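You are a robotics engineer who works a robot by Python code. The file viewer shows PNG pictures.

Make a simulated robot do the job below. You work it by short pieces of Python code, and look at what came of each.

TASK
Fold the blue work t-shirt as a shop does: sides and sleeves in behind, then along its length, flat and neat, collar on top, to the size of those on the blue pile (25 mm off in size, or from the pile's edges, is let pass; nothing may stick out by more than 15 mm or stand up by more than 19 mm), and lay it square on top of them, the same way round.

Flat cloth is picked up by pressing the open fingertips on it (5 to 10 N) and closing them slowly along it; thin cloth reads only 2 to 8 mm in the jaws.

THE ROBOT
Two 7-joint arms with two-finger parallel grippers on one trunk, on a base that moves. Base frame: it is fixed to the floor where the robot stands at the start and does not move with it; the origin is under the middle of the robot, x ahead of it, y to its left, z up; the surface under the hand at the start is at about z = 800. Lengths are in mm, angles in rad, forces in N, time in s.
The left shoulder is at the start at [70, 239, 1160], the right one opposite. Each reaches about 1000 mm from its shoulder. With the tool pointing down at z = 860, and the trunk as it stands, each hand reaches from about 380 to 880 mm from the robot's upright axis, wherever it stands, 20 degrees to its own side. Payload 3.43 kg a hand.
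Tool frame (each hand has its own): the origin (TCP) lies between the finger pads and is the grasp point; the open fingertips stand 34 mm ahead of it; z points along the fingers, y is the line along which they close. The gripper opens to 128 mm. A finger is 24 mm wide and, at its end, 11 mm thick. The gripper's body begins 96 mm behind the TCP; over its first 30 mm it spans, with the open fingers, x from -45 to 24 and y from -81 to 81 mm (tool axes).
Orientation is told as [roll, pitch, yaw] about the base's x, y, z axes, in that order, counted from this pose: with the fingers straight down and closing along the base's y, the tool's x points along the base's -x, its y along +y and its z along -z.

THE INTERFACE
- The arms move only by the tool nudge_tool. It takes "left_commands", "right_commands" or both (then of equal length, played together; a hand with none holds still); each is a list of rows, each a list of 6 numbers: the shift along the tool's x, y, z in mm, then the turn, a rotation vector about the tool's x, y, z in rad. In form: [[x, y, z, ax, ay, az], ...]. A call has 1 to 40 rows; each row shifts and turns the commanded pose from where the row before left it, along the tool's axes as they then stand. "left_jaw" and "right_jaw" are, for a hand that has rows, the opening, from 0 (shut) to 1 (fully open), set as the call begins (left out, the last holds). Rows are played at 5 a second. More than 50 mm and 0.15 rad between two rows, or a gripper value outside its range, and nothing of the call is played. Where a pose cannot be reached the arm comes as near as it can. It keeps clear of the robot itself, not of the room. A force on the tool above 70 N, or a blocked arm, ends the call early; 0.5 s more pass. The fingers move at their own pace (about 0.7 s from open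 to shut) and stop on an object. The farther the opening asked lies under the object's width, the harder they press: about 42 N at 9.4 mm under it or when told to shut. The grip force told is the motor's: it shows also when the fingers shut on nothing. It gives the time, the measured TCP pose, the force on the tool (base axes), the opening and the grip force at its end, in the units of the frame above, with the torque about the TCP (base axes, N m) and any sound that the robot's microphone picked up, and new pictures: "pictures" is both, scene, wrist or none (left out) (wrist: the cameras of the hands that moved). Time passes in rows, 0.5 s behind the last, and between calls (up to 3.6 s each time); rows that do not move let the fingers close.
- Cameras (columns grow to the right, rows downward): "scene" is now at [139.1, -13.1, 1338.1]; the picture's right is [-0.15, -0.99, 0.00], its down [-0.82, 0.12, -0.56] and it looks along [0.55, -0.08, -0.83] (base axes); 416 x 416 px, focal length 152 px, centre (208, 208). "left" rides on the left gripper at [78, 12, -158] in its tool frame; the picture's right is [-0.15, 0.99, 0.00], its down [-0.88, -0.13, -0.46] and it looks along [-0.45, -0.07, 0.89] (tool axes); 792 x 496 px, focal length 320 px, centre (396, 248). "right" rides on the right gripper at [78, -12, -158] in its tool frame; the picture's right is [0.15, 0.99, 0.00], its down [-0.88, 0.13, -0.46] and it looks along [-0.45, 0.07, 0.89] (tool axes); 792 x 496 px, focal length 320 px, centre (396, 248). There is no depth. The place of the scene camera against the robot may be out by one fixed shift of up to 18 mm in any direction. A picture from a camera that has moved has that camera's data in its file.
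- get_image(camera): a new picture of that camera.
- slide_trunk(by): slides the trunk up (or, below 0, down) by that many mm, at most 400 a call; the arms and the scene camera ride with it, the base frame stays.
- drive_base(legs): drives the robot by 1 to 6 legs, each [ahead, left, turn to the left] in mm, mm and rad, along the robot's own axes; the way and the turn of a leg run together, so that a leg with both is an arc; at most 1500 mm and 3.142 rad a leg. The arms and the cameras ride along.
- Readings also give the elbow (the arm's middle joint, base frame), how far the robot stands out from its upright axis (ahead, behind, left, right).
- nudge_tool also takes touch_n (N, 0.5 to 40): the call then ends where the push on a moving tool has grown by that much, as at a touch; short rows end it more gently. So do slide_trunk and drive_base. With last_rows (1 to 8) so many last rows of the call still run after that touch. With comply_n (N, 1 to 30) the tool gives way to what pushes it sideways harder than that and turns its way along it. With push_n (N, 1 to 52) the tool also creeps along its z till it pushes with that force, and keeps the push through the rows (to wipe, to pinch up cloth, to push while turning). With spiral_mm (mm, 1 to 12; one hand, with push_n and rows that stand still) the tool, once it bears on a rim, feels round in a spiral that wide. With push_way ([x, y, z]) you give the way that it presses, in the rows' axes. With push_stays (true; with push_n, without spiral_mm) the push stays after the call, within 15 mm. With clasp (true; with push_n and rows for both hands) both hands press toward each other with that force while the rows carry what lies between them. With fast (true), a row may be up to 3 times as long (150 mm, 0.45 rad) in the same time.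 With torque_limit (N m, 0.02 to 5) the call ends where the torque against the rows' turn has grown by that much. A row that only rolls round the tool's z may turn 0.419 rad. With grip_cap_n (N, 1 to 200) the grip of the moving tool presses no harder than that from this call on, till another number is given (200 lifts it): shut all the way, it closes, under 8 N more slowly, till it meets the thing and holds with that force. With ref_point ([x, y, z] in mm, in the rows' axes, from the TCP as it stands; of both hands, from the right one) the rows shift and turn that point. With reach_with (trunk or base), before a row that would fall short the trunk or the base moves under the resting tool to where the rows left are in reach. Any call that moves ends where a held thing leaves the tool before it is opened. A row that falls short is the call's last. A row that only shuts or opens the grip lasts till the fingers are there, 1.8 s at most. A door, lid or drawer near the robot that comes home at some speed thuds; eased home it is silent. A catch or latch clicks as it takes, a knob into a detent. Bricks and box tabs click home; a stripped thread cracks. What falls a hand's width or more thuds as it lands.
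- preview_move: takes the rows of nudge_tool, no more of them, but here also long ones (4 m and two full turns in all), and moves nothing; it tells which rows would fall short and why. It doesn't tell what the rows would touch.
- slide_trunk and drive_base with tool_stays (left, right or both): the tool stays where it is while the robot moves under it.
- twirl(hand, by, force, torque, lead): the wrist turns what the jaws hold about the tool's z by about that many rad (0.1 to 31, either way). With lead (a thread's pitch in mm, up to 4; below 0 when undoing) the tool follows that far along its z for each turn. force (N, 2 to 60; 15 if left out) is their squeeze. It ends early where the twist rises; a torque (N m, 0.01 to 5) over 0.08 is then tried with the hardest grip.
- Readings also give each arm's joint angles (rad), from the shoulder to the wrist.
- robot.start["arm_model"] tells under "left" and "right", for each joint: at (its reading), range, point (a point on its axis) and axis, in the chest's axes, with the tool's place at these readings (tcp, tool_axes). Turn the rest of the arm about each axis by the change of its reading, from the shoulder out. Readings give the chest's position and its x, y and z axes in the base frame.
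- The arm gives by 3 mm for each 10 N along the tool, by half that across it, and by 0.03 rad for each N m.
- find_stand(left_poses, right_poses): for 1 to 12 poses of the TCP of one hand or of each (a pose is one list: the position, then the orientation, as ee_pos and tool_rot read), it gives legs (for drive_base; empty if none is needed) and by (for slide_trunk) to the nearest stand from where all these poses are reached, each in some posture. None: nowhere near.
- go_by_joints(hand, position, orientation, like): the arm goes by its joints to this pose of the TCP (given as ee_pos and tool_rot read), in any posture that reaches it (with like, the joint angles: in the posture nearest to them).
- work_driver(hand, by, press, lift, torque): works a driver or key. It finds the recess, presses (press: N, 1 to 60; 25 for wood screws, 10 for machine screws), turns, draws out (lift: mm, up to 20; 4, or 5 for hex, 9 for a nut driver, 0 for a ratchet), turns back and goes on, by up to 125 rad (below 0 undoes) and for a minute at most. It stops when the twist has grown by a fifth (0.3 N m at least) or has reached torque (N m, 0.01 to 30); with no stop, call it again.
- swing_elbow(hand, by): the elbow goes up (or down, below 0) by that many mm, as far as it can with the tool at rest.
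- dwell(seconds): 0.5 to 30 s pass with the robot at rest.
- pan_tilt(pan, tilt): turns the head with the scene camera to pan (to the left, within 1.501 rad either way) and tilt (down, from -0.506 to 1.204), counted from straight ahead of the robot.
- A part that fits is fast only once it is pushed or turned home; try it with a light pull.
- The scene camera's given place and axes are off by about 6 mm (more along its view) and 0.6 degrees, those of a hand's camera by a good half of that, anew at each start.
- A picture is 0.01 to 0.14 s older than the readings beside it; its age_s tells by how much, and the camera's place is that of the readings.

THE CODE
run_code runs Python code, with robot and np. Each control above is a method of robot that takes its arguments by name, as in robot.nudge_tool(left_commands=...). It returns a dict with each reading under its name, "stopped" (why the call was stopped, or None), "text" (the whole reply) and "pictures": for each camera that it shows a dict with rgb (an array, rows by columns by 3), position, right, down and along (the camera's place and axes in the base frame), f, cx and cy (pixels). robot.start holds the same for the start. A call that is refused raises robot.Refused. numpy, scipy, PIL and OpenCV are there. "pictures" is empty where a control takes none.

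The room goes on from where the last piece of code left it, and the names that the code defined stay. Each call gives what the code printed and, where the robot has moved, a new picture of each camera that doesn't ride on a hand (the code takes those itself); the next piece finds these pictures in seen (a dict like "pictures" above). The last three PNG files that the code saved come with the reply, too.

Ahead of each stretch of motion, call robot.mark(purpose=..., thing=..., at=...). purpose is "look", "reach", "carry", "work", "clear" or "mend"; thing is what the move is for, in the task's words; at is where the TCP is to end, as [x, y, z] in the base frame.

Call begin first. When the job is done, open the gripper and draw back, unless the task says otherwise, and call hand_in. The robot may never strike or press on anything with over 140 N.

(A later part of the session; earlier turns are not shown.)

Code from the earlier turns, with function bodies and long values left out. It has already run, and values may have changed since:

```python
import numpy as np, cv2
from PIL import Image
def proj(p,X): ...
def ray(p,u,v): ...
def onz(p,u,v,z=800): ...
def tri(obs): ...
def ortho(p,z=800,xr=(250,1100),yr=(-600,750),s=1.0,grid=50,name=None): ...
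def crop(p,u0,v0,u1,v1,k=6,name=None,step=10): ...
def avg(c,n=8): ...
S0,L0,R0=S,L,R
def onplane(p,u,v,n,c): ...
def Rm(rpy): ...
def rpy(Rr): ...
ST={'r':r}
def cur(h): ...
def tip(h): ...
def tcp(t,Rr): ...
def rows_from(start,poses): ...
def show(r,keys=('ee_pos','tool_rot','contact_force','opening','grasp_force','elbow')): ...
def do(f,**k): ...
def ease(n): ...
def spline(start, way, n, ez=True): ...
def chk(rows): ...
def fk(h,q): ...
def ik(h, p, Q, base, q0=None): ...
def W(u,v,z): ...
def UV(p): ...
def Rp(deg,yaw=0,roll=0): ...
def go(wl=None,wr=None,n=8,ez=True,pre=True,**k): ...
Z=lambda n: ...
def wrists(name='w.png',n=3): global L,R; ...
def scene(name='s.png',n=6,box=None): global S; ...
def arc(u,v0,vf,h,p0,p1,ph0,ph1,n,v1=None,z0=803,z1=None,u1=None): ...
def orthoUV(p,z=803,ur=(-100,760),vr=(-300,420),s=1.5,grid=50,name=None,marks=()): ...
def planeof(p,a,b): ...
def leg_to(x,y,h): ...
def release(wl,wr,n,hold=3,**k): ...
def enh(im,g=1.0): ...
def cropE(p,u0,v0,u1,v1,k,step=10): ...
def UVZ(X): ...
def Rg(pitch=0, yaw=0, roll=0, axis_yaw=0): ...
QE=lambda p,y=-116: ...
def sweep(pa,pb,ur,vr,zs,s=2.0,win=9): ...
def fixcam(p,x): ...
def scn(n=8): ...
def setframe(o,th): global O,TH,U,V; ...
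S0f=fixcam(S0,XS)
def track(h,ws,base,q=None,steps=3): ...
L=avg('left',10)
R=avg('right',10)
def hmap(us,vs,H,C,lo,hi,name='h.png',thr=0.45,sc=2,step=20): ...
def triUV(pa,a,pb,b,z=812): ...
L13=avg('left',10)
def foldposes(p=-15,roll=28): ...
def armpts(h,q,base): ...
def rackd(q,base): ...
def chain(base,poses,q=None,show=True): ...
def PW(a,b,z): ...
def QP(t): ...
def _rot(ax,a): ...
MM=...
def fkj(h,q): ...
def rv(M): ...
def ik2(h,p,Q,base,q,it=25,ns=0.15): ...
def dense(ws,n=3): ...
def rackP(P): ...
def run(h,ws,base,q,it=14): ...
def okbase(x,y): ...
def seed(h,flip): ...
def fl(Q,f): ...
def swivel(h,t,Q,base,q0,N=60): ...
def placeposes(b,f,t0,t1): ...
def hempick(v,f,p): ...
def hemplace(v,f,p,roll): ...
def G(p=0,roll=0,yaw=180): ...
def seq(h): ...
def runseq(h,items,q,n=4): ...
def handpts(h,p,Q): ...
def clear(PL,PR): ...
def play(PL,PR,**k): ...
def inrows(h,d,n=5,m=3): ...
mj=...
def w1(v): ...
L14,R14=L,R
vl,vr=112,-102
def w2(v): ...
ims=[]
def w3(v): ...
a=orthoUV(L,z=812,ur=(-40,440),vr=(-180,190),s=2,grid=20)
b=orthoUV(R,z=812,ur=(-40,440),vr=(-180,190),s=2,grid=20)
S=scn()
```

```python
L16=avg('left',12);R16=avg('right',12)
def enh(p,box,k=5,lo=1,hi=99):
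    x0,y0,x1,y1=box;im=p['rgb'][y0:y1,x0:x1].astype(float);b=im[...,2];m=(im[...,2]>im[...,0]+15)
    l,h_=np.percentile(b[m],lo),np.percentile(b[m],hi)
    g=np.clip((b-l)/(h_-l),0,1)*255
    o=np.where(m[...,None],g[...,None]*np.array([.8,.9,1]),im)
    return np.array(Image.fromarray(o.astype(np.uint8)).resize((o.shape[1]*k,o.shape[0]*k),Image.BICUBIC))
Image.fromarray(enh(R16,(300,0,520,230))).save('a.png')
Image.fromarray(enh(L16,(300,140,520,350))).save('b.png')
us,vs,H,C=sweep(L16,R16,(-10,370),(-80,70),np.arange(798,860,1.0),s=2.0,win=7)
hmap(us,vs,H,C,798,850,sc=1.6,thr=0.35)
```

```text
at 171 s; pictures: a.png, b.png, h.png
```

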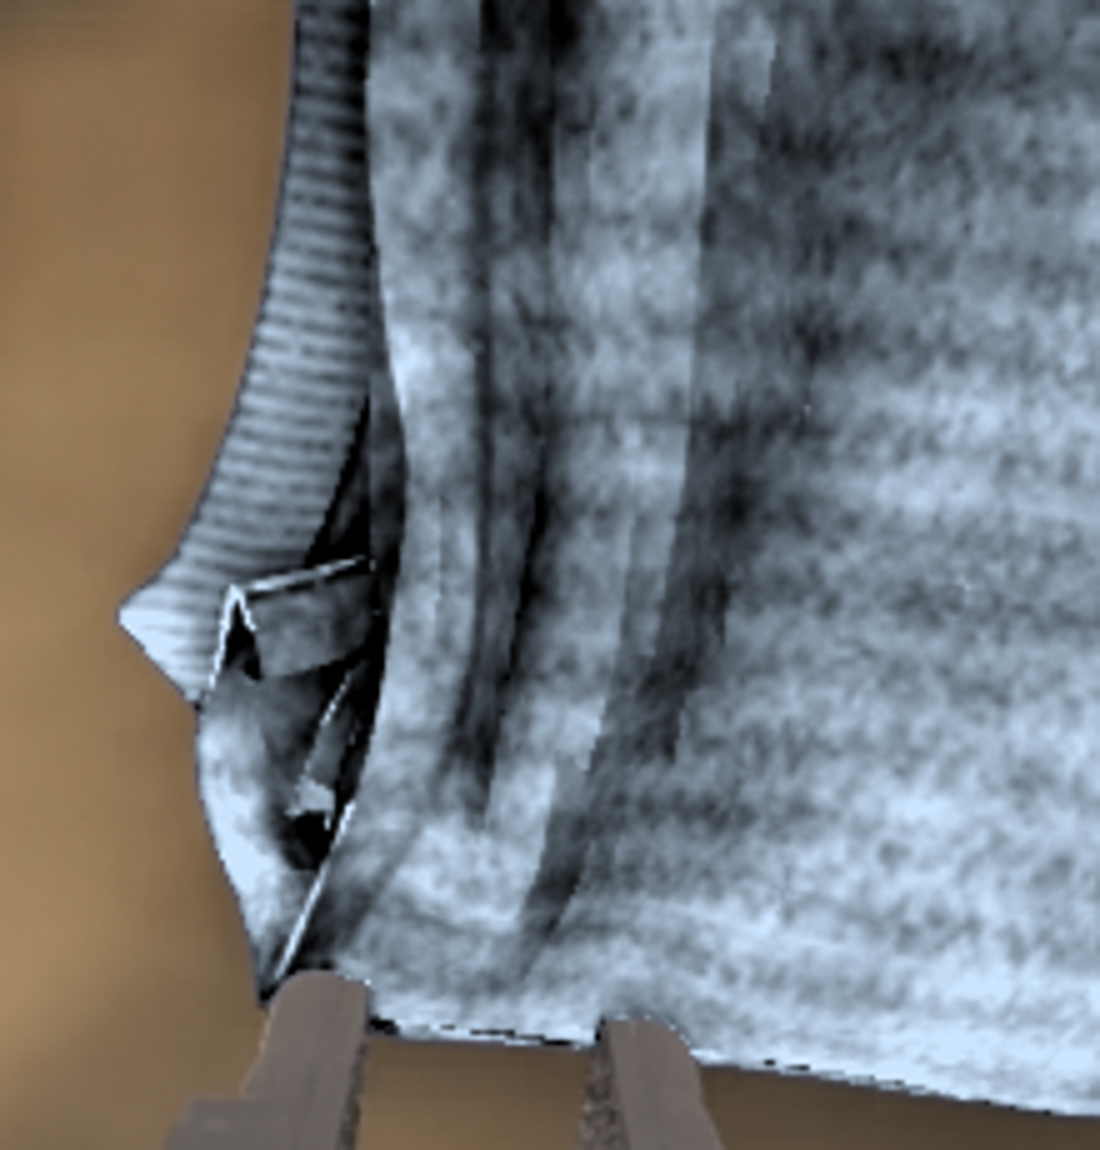

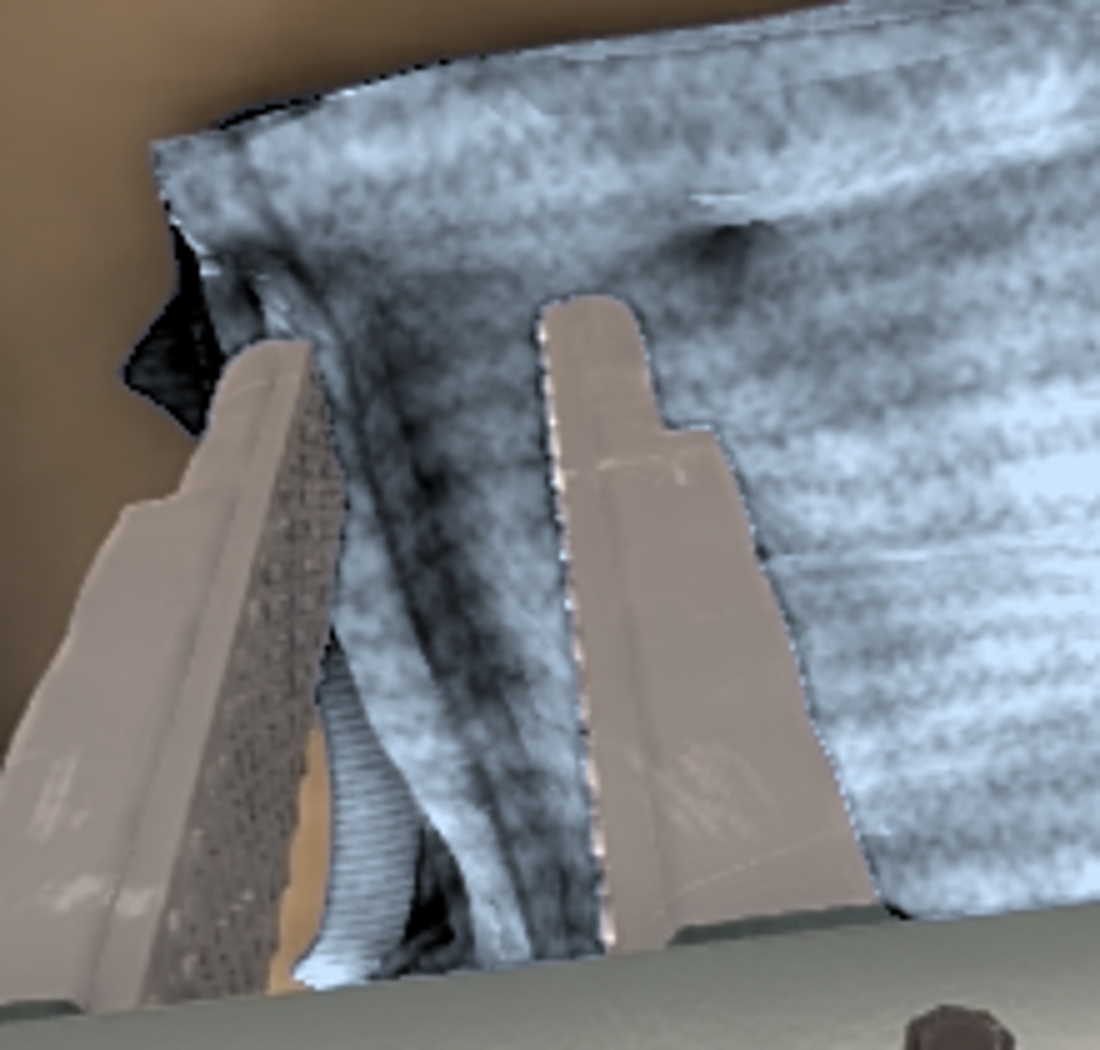

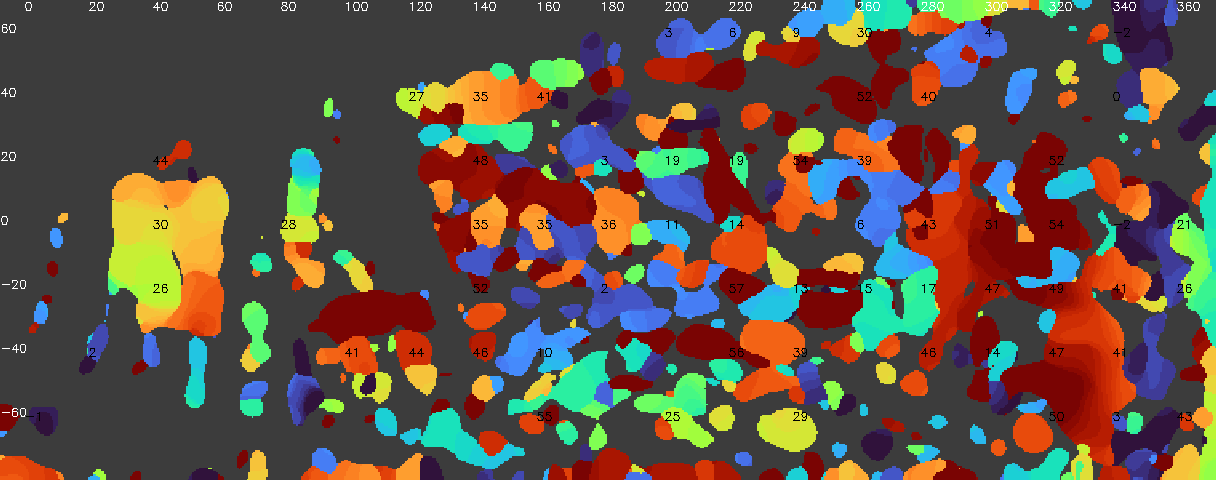

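```python
robot.mark(purpose="mend",thing="blue work t-shirt's hem",at=[float(x) for x in tcp(W(135,-35,868),G(0,-8))])
PL=spline(cur('left'),[(W(290,114,900),G(0,0))],11);PR=spline(cur('right'),[(W(100,-85,895),G(0,-6)),(W(135,-35,868),G(0,-8))],11)
print(clear(PL,PR))
r=play(PL,PR,left_jaw=62/128,right_jaw=20/128)
L17=avg('left',12);R17=avg('right',12)
Image.fromarray(np.vstack([L17['rgb'],R17['rgb']])).resize((1188,1488),Image.LANCZOS).save('w.png')
us,vs,H,C=sweep(R16,R17,(-10,370),(-140,60),np.arange(798,860,1.0),s=2.0,win=7)
hmap(us,vs,H,C,798,850,sc=1.6,thr=0.35,name='h1.png')
us,vs,H,C=sweep(L16,L17,(-10,370),(-80,150),np.arange(798,860,1.0),s=2.0,win=7)
hmap(us,vs,H,C,798,850,sc=1.6,thr=0.35,name='h2.png')
```

```text
[63 62 58 53 50 51 53 60 69 79 86]
{'left_commands': (np.float64(27.5), np.float64(0.008)), 'right_commands': (np.float64(12.6), np.float64(0.008))}
clear 50
NOT RUN: left hand would fall short: row 9, 10 (row 9: the arm would meet the other arm; short by 10.0 mm and 0.0 rad; the last pose is in reach with the trunk moved by -250.0 mm; with reach_with the robot looks for a place from which the rows are in reach)
right hand would fall short: row 10 (row 10: the arm would meet the other arm; short by 9.0 mm and 0.0 rad; another posture of the arm reaches the last pose; with reach_with the robot looks for a place from which the rows are in reach)
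at 171 s; pictures: scene, w.png, h1.png, h2.png
```

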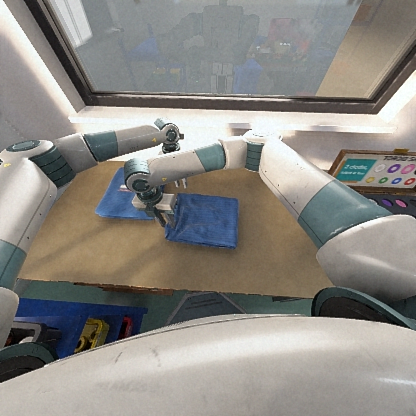

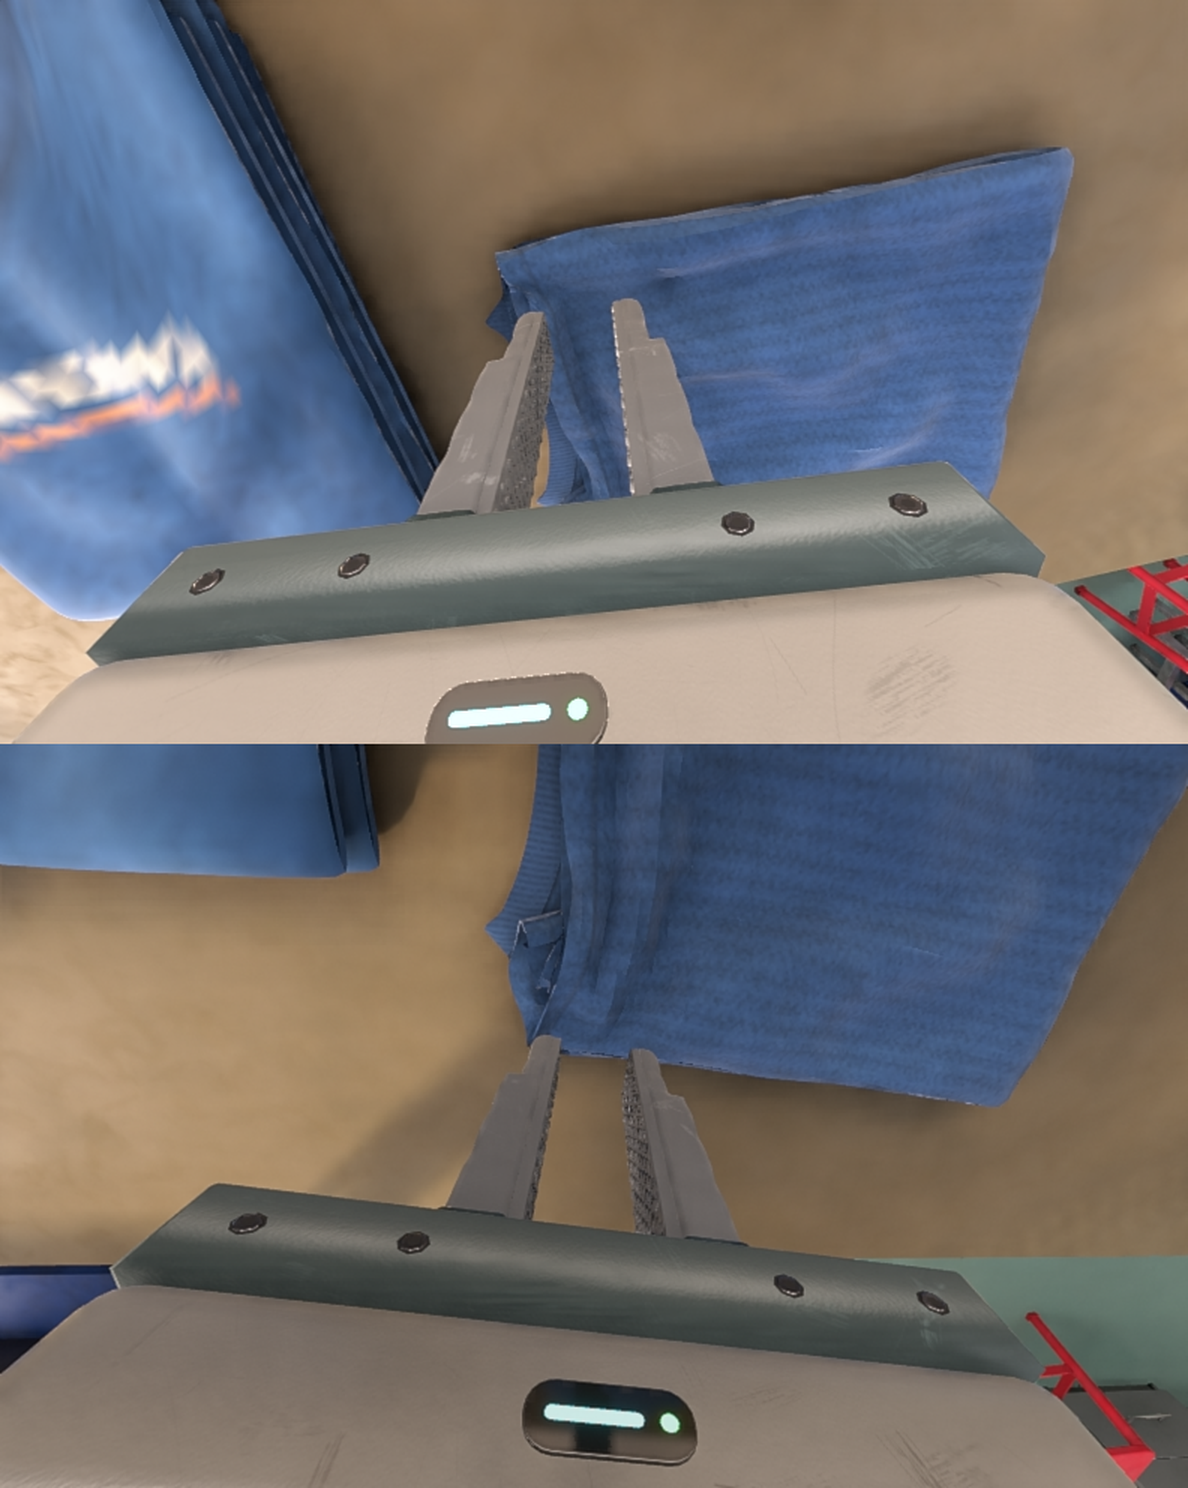

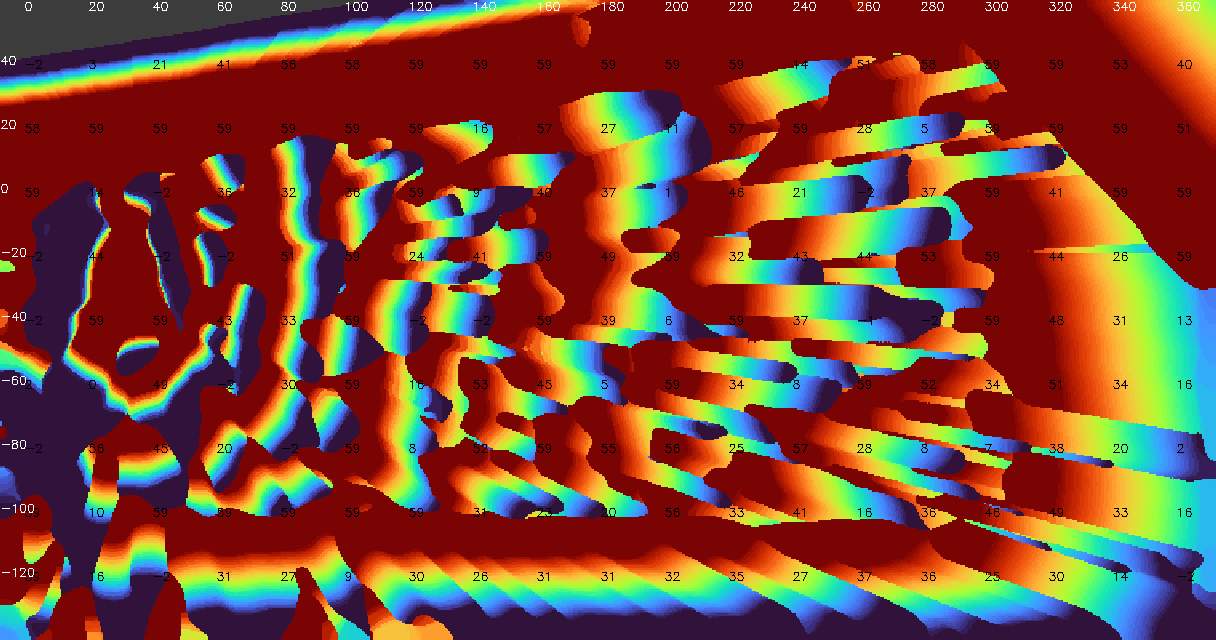

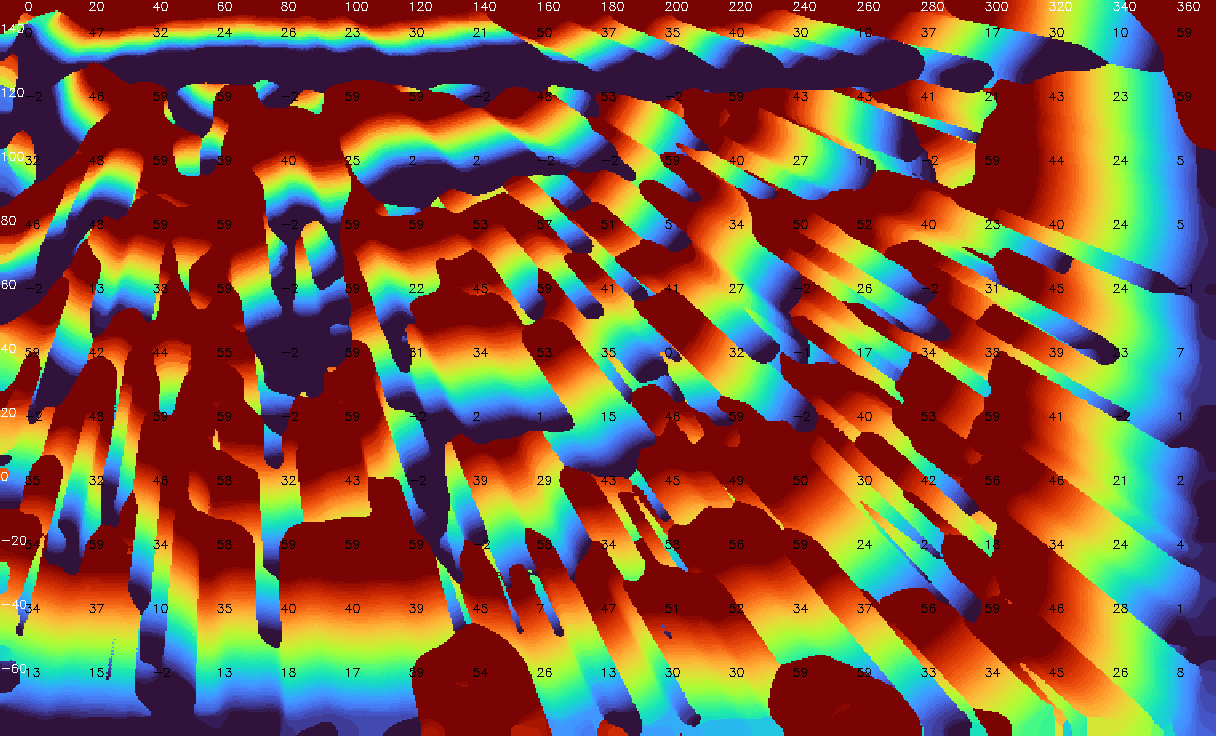

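```python
def nowbase():
    r=ST['r'];return tuple(r['robot x, y, heading'])+(r['chest position'][2],)
def elb(h,P_,base=None):
    q=np.array(ST['r'][h+'_joint angles']);out=[]
    for p,Q in P_:
        q,e,P=ik2(h,p,Q,base or nowbase(),q,it=10,ns=0.08);out.append(([int(x) for x in P[3]],round(e),int(rackP(P)) if h=='left' else 0))
    return out
PL=spline(cur('left'),[(W(95,60,895),G(0,-4)),(W(135,-20,868),G(0,-4))],11);PR=spline(cur('right'),[(W(270,-102,900),G(2,0))],9);PR+=[PR[-1]]*2
PL2=spline(PL[-1],[(W(105,-25,824),G(0,-6)),(W(0,-25,818),G(0,-6))],6)
print(clear(PL,PR));print(elb('left',PL+PL2)[::2]);print(elb('right',PR)[-1])
```

```text
[56 46 36 21  9  8 15 25 27 18 12]
[([519, 445, 1220], 0, 168), ([519, 449, 1236], 0, 168), ([518, 452, 1242], 0, 168), ([517, 453, 1241], 0, 167), ([516, 454, 1235], 0, 165), ([516, 454, 1229], 0, 164), ([498, 476, 1201], 0, 146), ([469, 515, 1202], 0, 120), ([442, 545, 1207], 0, 99)]
([702, -295, 1257], 0, 0)
at 171 s; pictures: none, as the robot has not moved
```

```python
PL=spline(cur('left'),[(W(75,70,897),G(0,-4)),(W(128,-18,868),G(0,-6))],12);PR=spline(cur('right'),[(W(300,-106,890),G(2,0))],9);PR+=[PR[-1]]*3
print(clear(PL,PR),elb('right',PR)[-1])
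if clear(PL,PR).min()>18:
    r=play(PL,PR,left_jaw=20/128,right_jaw=62/128)
if r is not None:
    L17=avg('left',12);R17=avg('right',12)
    Image.fromarray(np.vstack([L17['rgb'],R17['rgb']])).resize((1188,1488),Image.LANCZOS).save('w.png')
    us,vs,H,C=sweep(R16,R17,(-10,370),(-140,60),np.arange(798,860,1.0),s=2.0,win=7)
    hmap(us,vs,H,C,798,850,sc=1.6,thr=0.35,name='h1.png')
    us,vs,H,C=sweep(L16,L17,(-10,370),(-80,150),np.arange(798,860,1.0),s=2.0,win=7)
    hmap(us,vs,H,C,798,850,sc=1.6,thr=0.35,name='h2.png')
```

```text
[56 49 37 27 30 42 59 64 62 50 42 36] ([695, -326, 1246], 0, 0)
{'left_commands': (np.float64(16.3), np.float64(0.005)), 'right_commands': (np.float64(35.1), np.float64(0.013))}
clear 27
t 174.4 stopped: None base [148.4, -7.4, 0.287] chest z 1271.1
  left {'ee_pos': [643.3, 145.2, 901.9], 'tool_rot': [0.105, 0.0, 3.129], 'contact_force': [0.2, 0.6, 0.1], 'opening': 20.5, 'grasp_force': 0.1, 'elbow': [498.0, 474.0, 1176.0]} tip [643.3 141.6 868.1]
  right {'ee_pos': [552.2, -29.3, 923.7], 'tool_rot': [-0.004, -0.031, 3.126], 'contact_force': [0.3, 0.4, 0.5], 'opening': 62.1, 'grasp_force': 0.0, 'elbow': [688.0, -341.0, 1184.0]} tip [551.1 -29.1 889.7]
  ["left joints allow a turn about the tool's z of: [4.189, -2.094]", "right joints allow a turn about the tool's z of: [1.047, -5.411]"]
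at 174 s; pictures: scene, w.png, h1.png, h2.png
```

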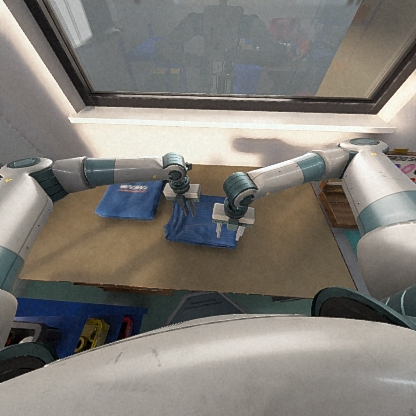

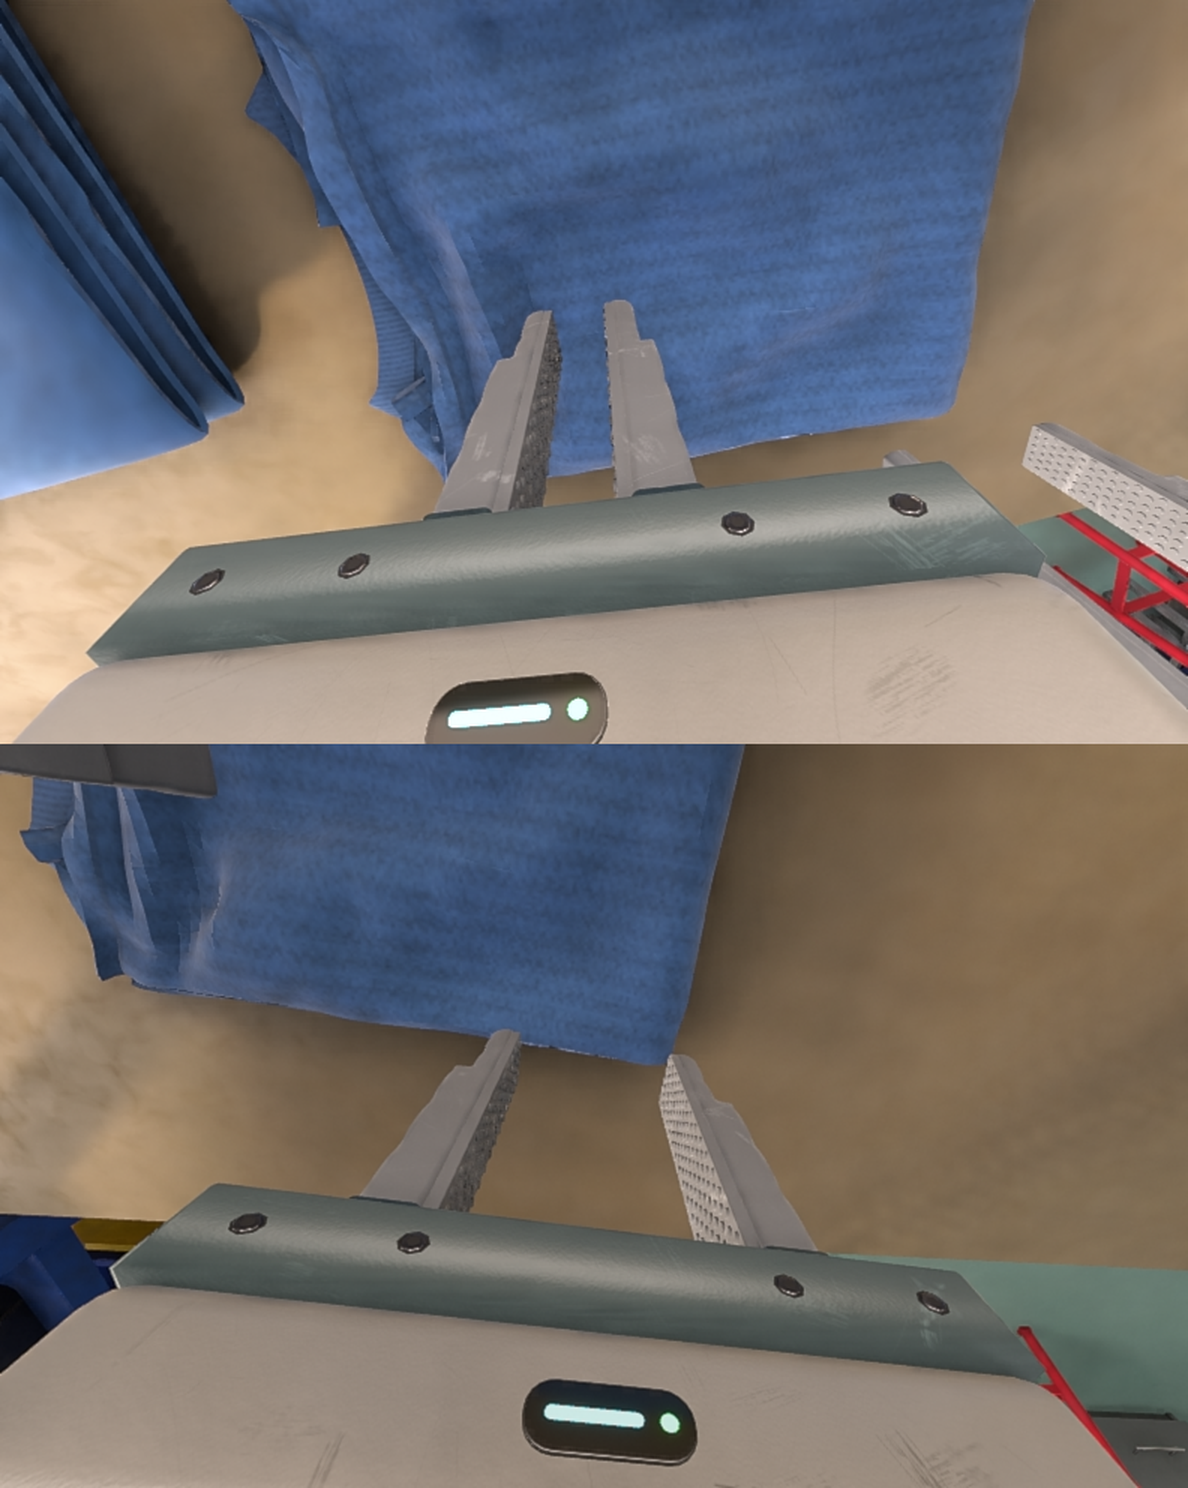

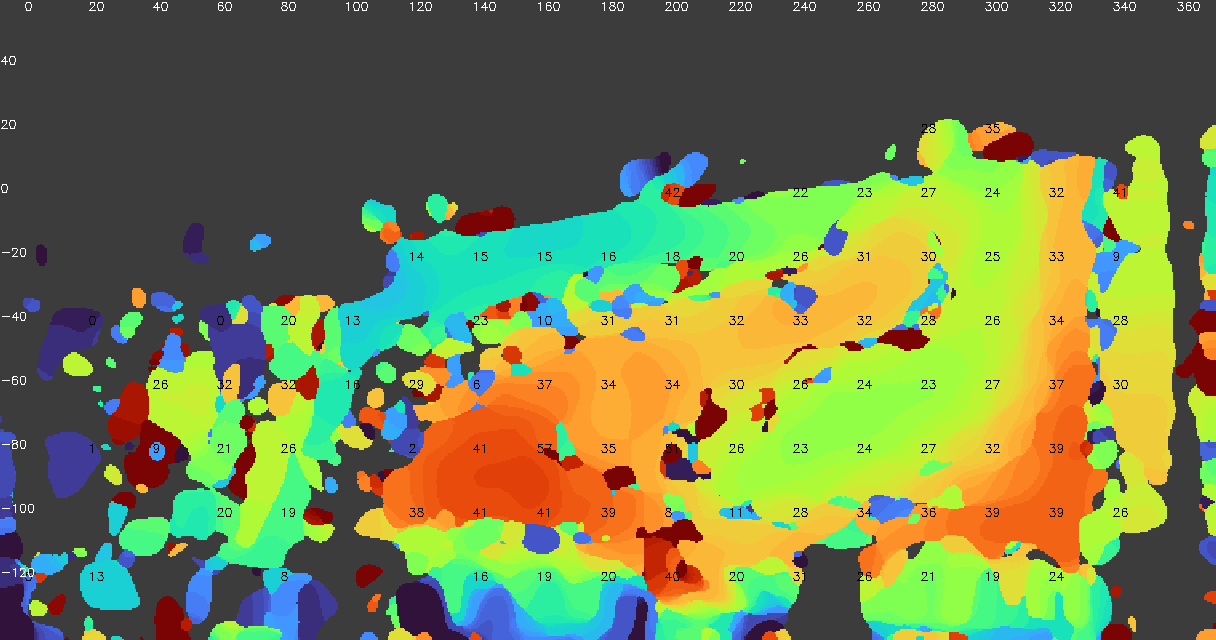

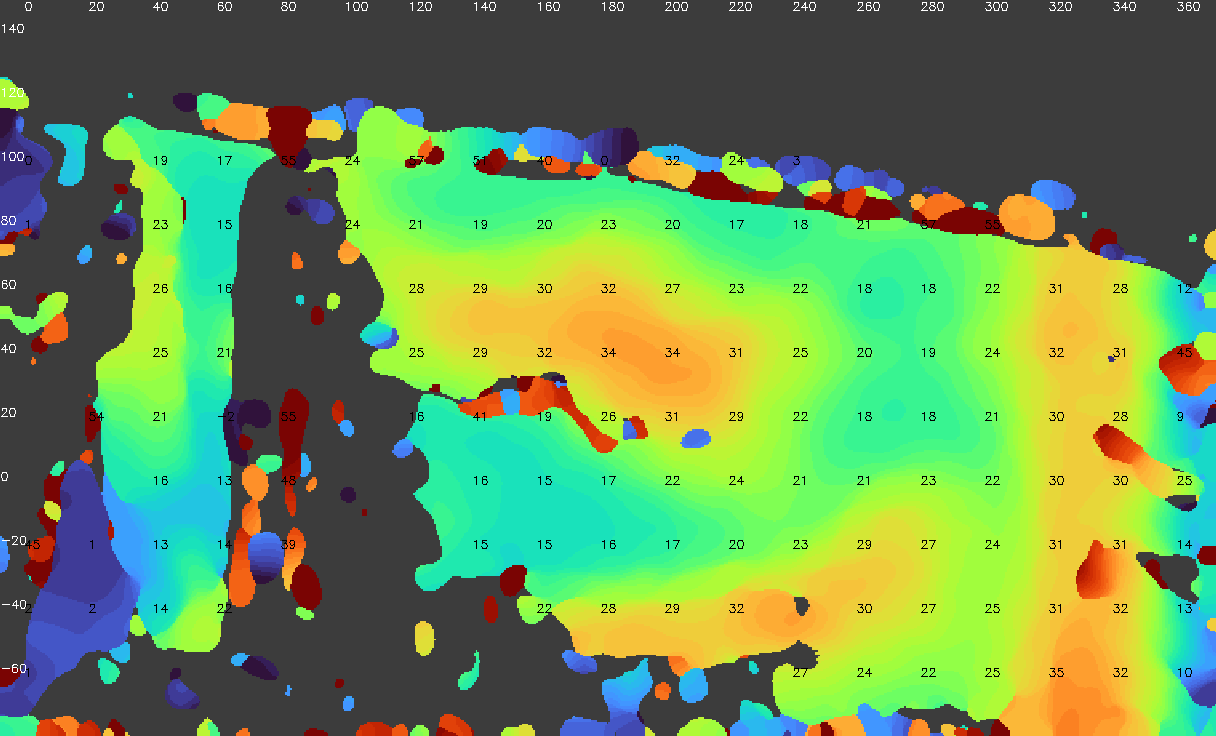

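```python
Q=G(0,-7)
PL=spline(cur('left'),[(W(120,-30,832),Q),(W(100,-34,818.5),Q),(W(55,-35,816.5),Q),(W(2,-35,815),Q),(W(-4,-25,850),G(0,-5)),(W(70,60,895),G(0,-2)),(W(150,100,900),G(0,0))],30)
print(min(x[2] for x in elb('left',PL)),clear(PL,[cur('right')]*len(PL)).min())
r=play(PL,None)
L18=avg('left',12);R18=avg('right',12)
Image.fromarray(np.vstack([L18['rgb'],R18['rgb']])).resize((1188,1488),Image.LANCZOS).save('w.png')
a=orthoUV(L18,z=812,ur=(-40,440),vr=(-180,190),s=2,grid=20);b=orthoUV(R18,z=812,ur=(-40,440),vr=(-180,190),s=2,grid=20)
Image.fromarray(np.vstack([a,b])).save('o.png')
S=scn();orthoUV(S,z=812,ur=(-60,460),vr=(-200,200),s=2,grid=20,name='s.png');
```

```text
95 38
{'left_commands': (np.float64(21.3), np.float64(0.017))}
t 180.9 stopped: None base [148.4, -7.4, 0.287] chest z 1270.8
  left {'ee_pos': [760.5, 118.1, 934.1], 'tool_rot': [0.003, 0.0, 3.122], 'contact_force': [-0.2, 0.6, -0.3], 'opening': 20.1, 'grasp_force': 0.1, 'elbow': [550.0, 385.0, 1211.0]} tip [760.5 118.  900.1]
  right {'ee_pos': [552.3, -29.4, 923.4], 'tool_rot': [-0.004, -0.031, 3.126], 'contact_force': [0.2, -0.5, 0.6], 'opening': 62.1, 'grasp_force': 0.1, 'elbow': [688.0, -340.0, 1184.0]} tip [551.2 -29.2 889.4]
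  ["left joints allow a turn about the tool's z of: [3.84, -2.269]"]
at 181 s; pictures: scene, w.png, o.png, s.png
```

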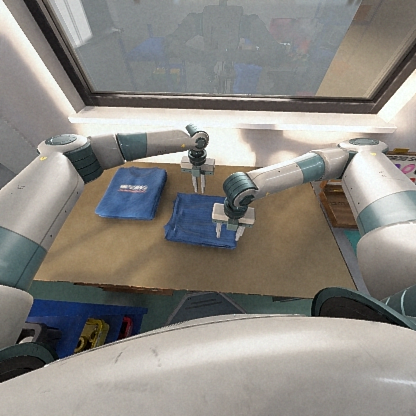

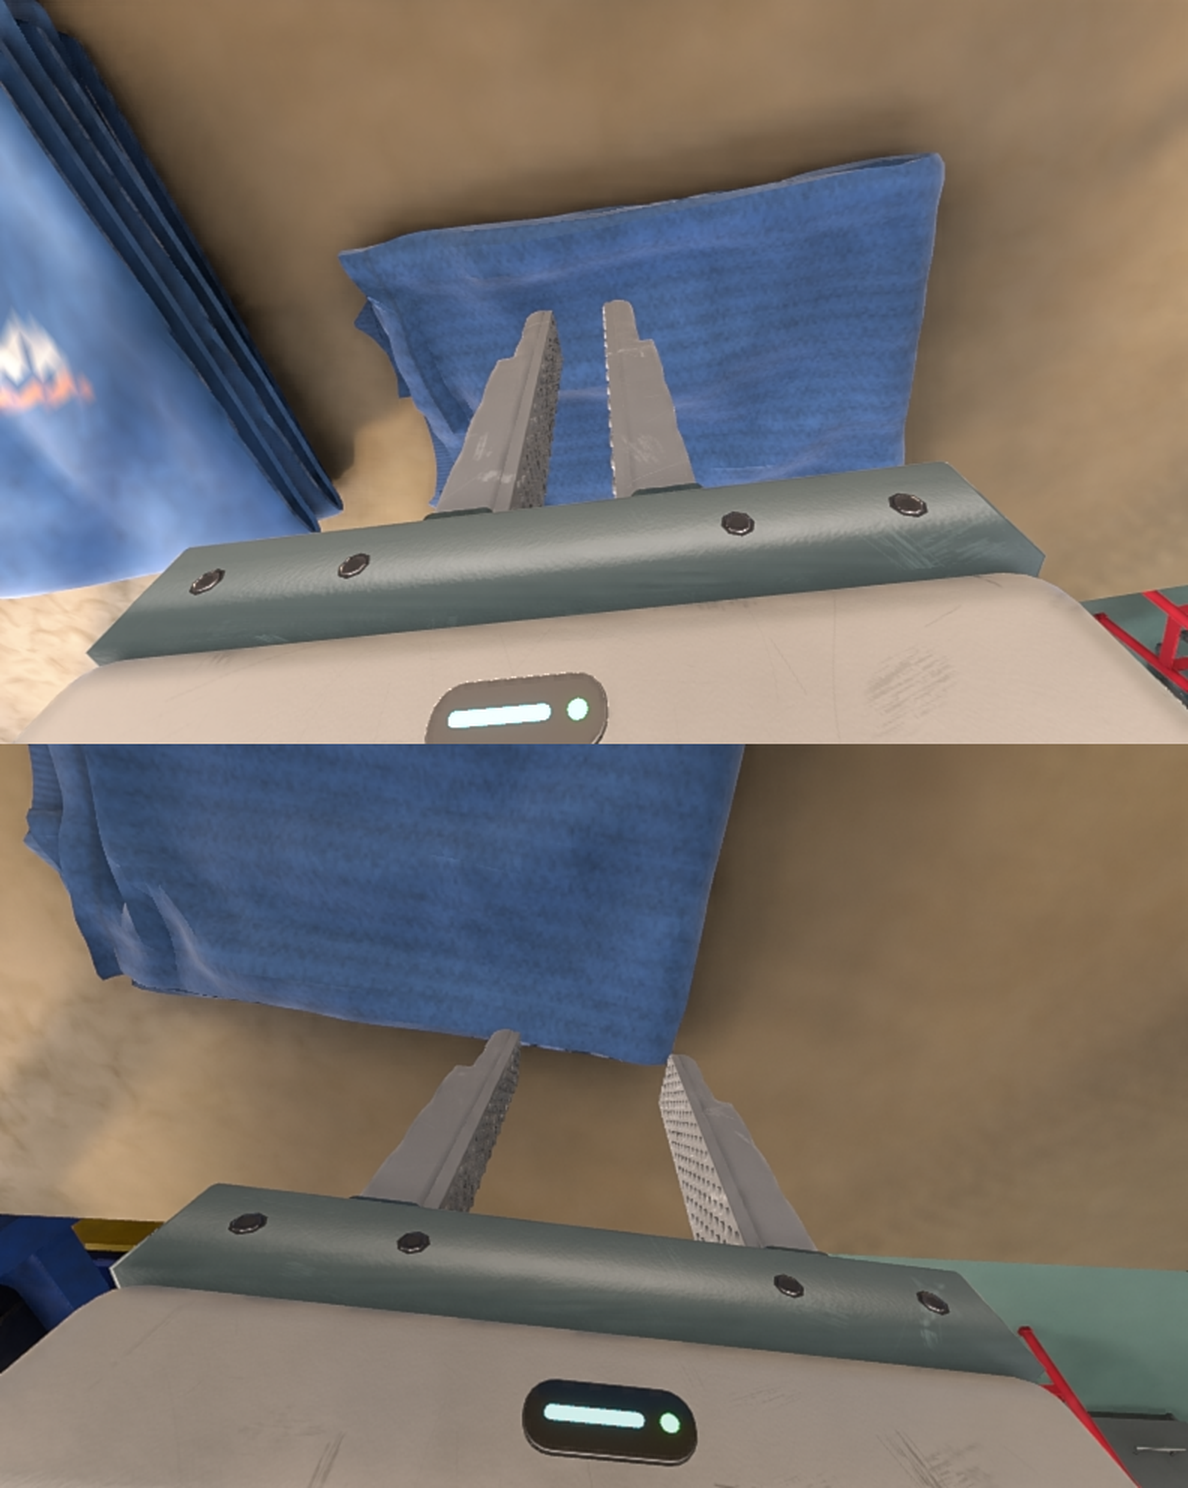

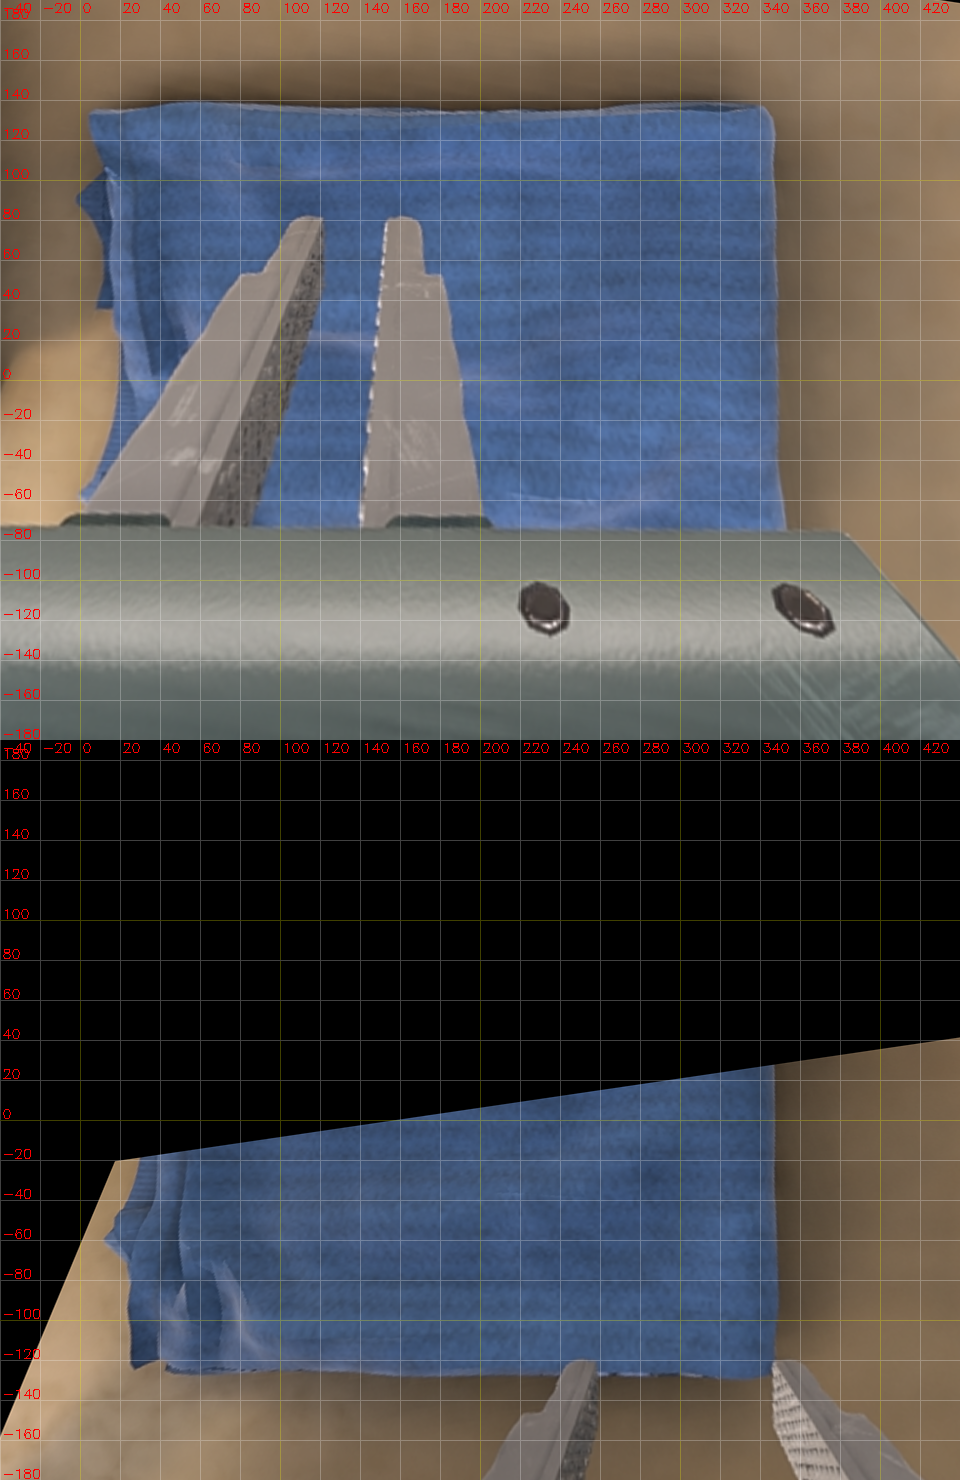

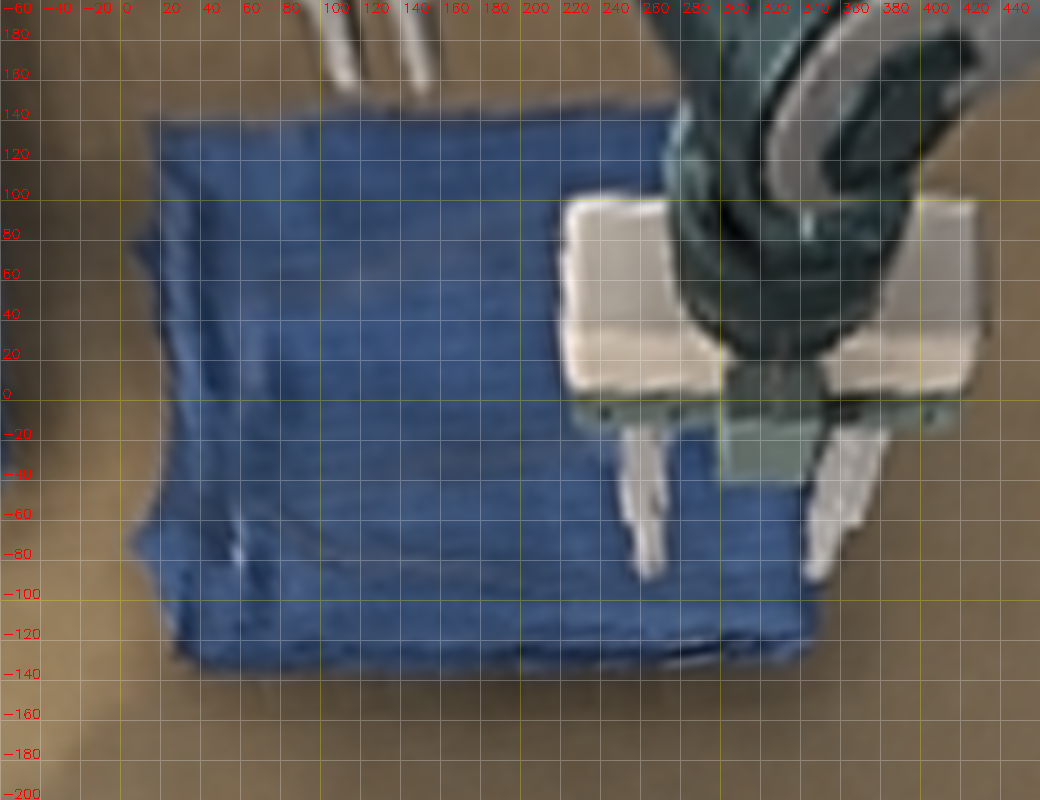

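```python
vl,vr=110,-100
for base in [nowbase(),nowbase()[:3]+(1330,),nowbase()[:3]+(1400,),(165,-10,0.2,1271)]:
  for pl,pr in ((0,0),(-3,3),(0,5)):
    o=[]
    for h,v,p in (('left',vl,pl),('right',vr,pr)):
        ws=dense([(tip(h),cur(h)[1]),(W(330,v,860),G(p,4)),(W(330,v,802),G(p,4)),(W(310,v,802),G(p,4)),(W(240,v,900),G(p,0)),(W(100,v,1120),G(0,0))],3)
        q=np.array(ST['r'][h+'_joint angles']);E=0;mg=9
        for t,Q in ws:
            q,e,P=ik2(h,tcp(t,Q),Q,base,q,it=10,ns=0.02);E=max(E,e);m=np.minimum(q-MM[h]['rg'][:,0],MM[h]['rg'][:,1]-q)
            if m.min()<mg: mg,mj=m.min(),m.argmin()
        o.append((round(E),round(float(mg),2),int(mj)))
    print(np.round(base,2),pl,pr,o)
for pl,pr in ((0,0),(-2,4)):
    PL=spline(cur('left'),[(W(330,vl,860),G(pl,4)),(W(330,vl,802),G(pl,4))],12);PR=spline(cur('right'),[(W(330,vr,860),G(pr,4)),(W(330,vr,802),G(pr,4))],12)
    print(clear(PL,PR).min(),robot.preview_move(left_commands=rows_from(cur('left'),PL),right_commands=rows_from(cur('right'),PR))['text'])
```

```text
[ 1.4840e+02 -7.4000e+00  2.9000e-01  1.2708e+03] 0 0 [(4, 0.05, 1), (0, 0.09, 3)]
[ 1.4840e+02 -7.4000e+00  2.9000e-01  1.2708e+03] -3 3 [(0, 0.06, 1), (0, 0.12, 3)]
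[ 1.4840e+02 -7.4000e+00  2.9000e-01  1.2708e+03] 0 5 [(4, 0.05, 1), (0, 0.13, 3)]
[ 1.484e+02 -7.400e+00  2.900e-01  1.330e+03] 0 0 [(45, 0.05, 1), (0, 0.18, 3)]
[ 1.484e+02 -7.400e+00  2.900e-01  1.330e+03] -3 3 [(6, 0.05, 1), (0, 0.2, 3)]
[ 1.484e+02 -7.400e+00  2.900e-01  1.330e+03] 0 5 [(45, 0.05, 1), (0, 0.2, 3)]
[ 1.484e+02 -7.400e+00  2.900e-01  1.400e+03] 0 0 [(150, 0.05, 1), (0, 0.31, 3)]
[ 1.484e+02 -7.400e+00  2.900e-01  1.400e+03] -3 3 [(85, 0.05, 1), (0, 0.31, 3)]
[ 1.484e+02 -7.400e+00  2.900e-01  1.400e+03] 0 5 [(150, 0.05, 1), (0, 0.31, 3)]
[ 1.650e+02 -1.000e+01  2.000e-01  1.271e+03] 0 0 [(0, 0.19, 1), (0, 0.11, 3)]
[ 1.650e+02 -1.000e+01  2.000e-01  1.271e+03] -3 3 [(0, 0.21, 1), (0, 0.15, 3)]
[ 1.650e+02 -1.000e+01  2.000e-01  1.271e+03] 0 5 [(0, 0.19, 1), (0, 0.16, 3)]
55 every row is in reach
38 every row is in reach
at 181 s; pictures: scene
```

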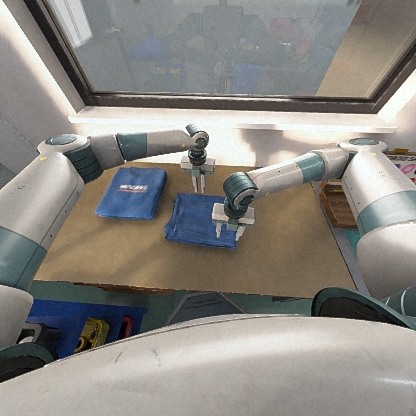

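```python
vl,vr=107,-97
QL,QR=G(-3,7),G(1,7)
robot.mark(purpose="reach",thing="blue work t-shirt's folded end",at=[float(x) for x in tcp(W(330,vl,805),QL)])
PL=spline(cur('left'),[(W(300,vl,885),G(-3,5)),(W(331,vl,850),QL)],11);PR=spline(cur('right'),[(W(331,vr,850),QR)],11)
PL2=spline(PL[-1],[(W(331,vl,800),QL)],3);PR2=spline(PR[-1],[(W(331,vr,800),QR)],3)
t=robot.preview_move(left_commands=rows_from(cur('left'),PL+PL2),right_commands=rows_from(cur('right'),PR+PR2))['text'];print(t)
if 'every row' in t:
    r=play(PL,PR,left_jaw=49/128,right_jaw=49/128)
    L19=avg('left',8);R19=avg('right',8)
    Image.fromarray(np.vstack([L19['rgb'],R19['rgb']])).resize((1188,1488),Image.LANCZOS).save('w.png')
    a=orthoUV(L19,z=817,ur=(240,440),vr=(-20,200),s=3,grid=20);b=orthoUV(R19,z=817,ur=(240,440),vr=(-180,40),s=3,grid=20)
    Image.fromarray(np.hstack([a,b])).save('o.png')
```

```text
every row is in reach
{'left_commands': (np.float64(23.0), np.float64(0.016)), 'right_commands': (np.float64(6.3), np.float64(0.014))}
clear 37
t 183.5 stopped: None base [148.4, -7.4, 0.287] chest z 1269.9
  left {'ee_pos': [763.2, -67.6, 883.6], 'tool_rot': [-0.126, 0.052, 3.131], 'contact_force': [0.1, 0.9, -0.1], 'opening': 49.2, 'grasp_force': 0.1, 'elbow': [566.0, 184.0, 1186.0]} tip [765.  -63.3 849.9]
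  right {'ee_pos': [560.5, -64.2, 883.8], 'tool_rot': [-0.124, -0.023, 3.124], 'contact_force': [-0.7, 0.2, 0.8], 'opening': 49.2, 'grasp_force': 0.1, 'elbow': [653.0, -414.0, 1164.0]} tip [559.8 -60.  850.1]
  ["left joints allow a turn about the tool's z of: [4.014, -1.92]", "right joints allow a turn about the tool's z of: [1.222, -5.411]"]
at 183 s; pictures: scene, w.png, o.png
```

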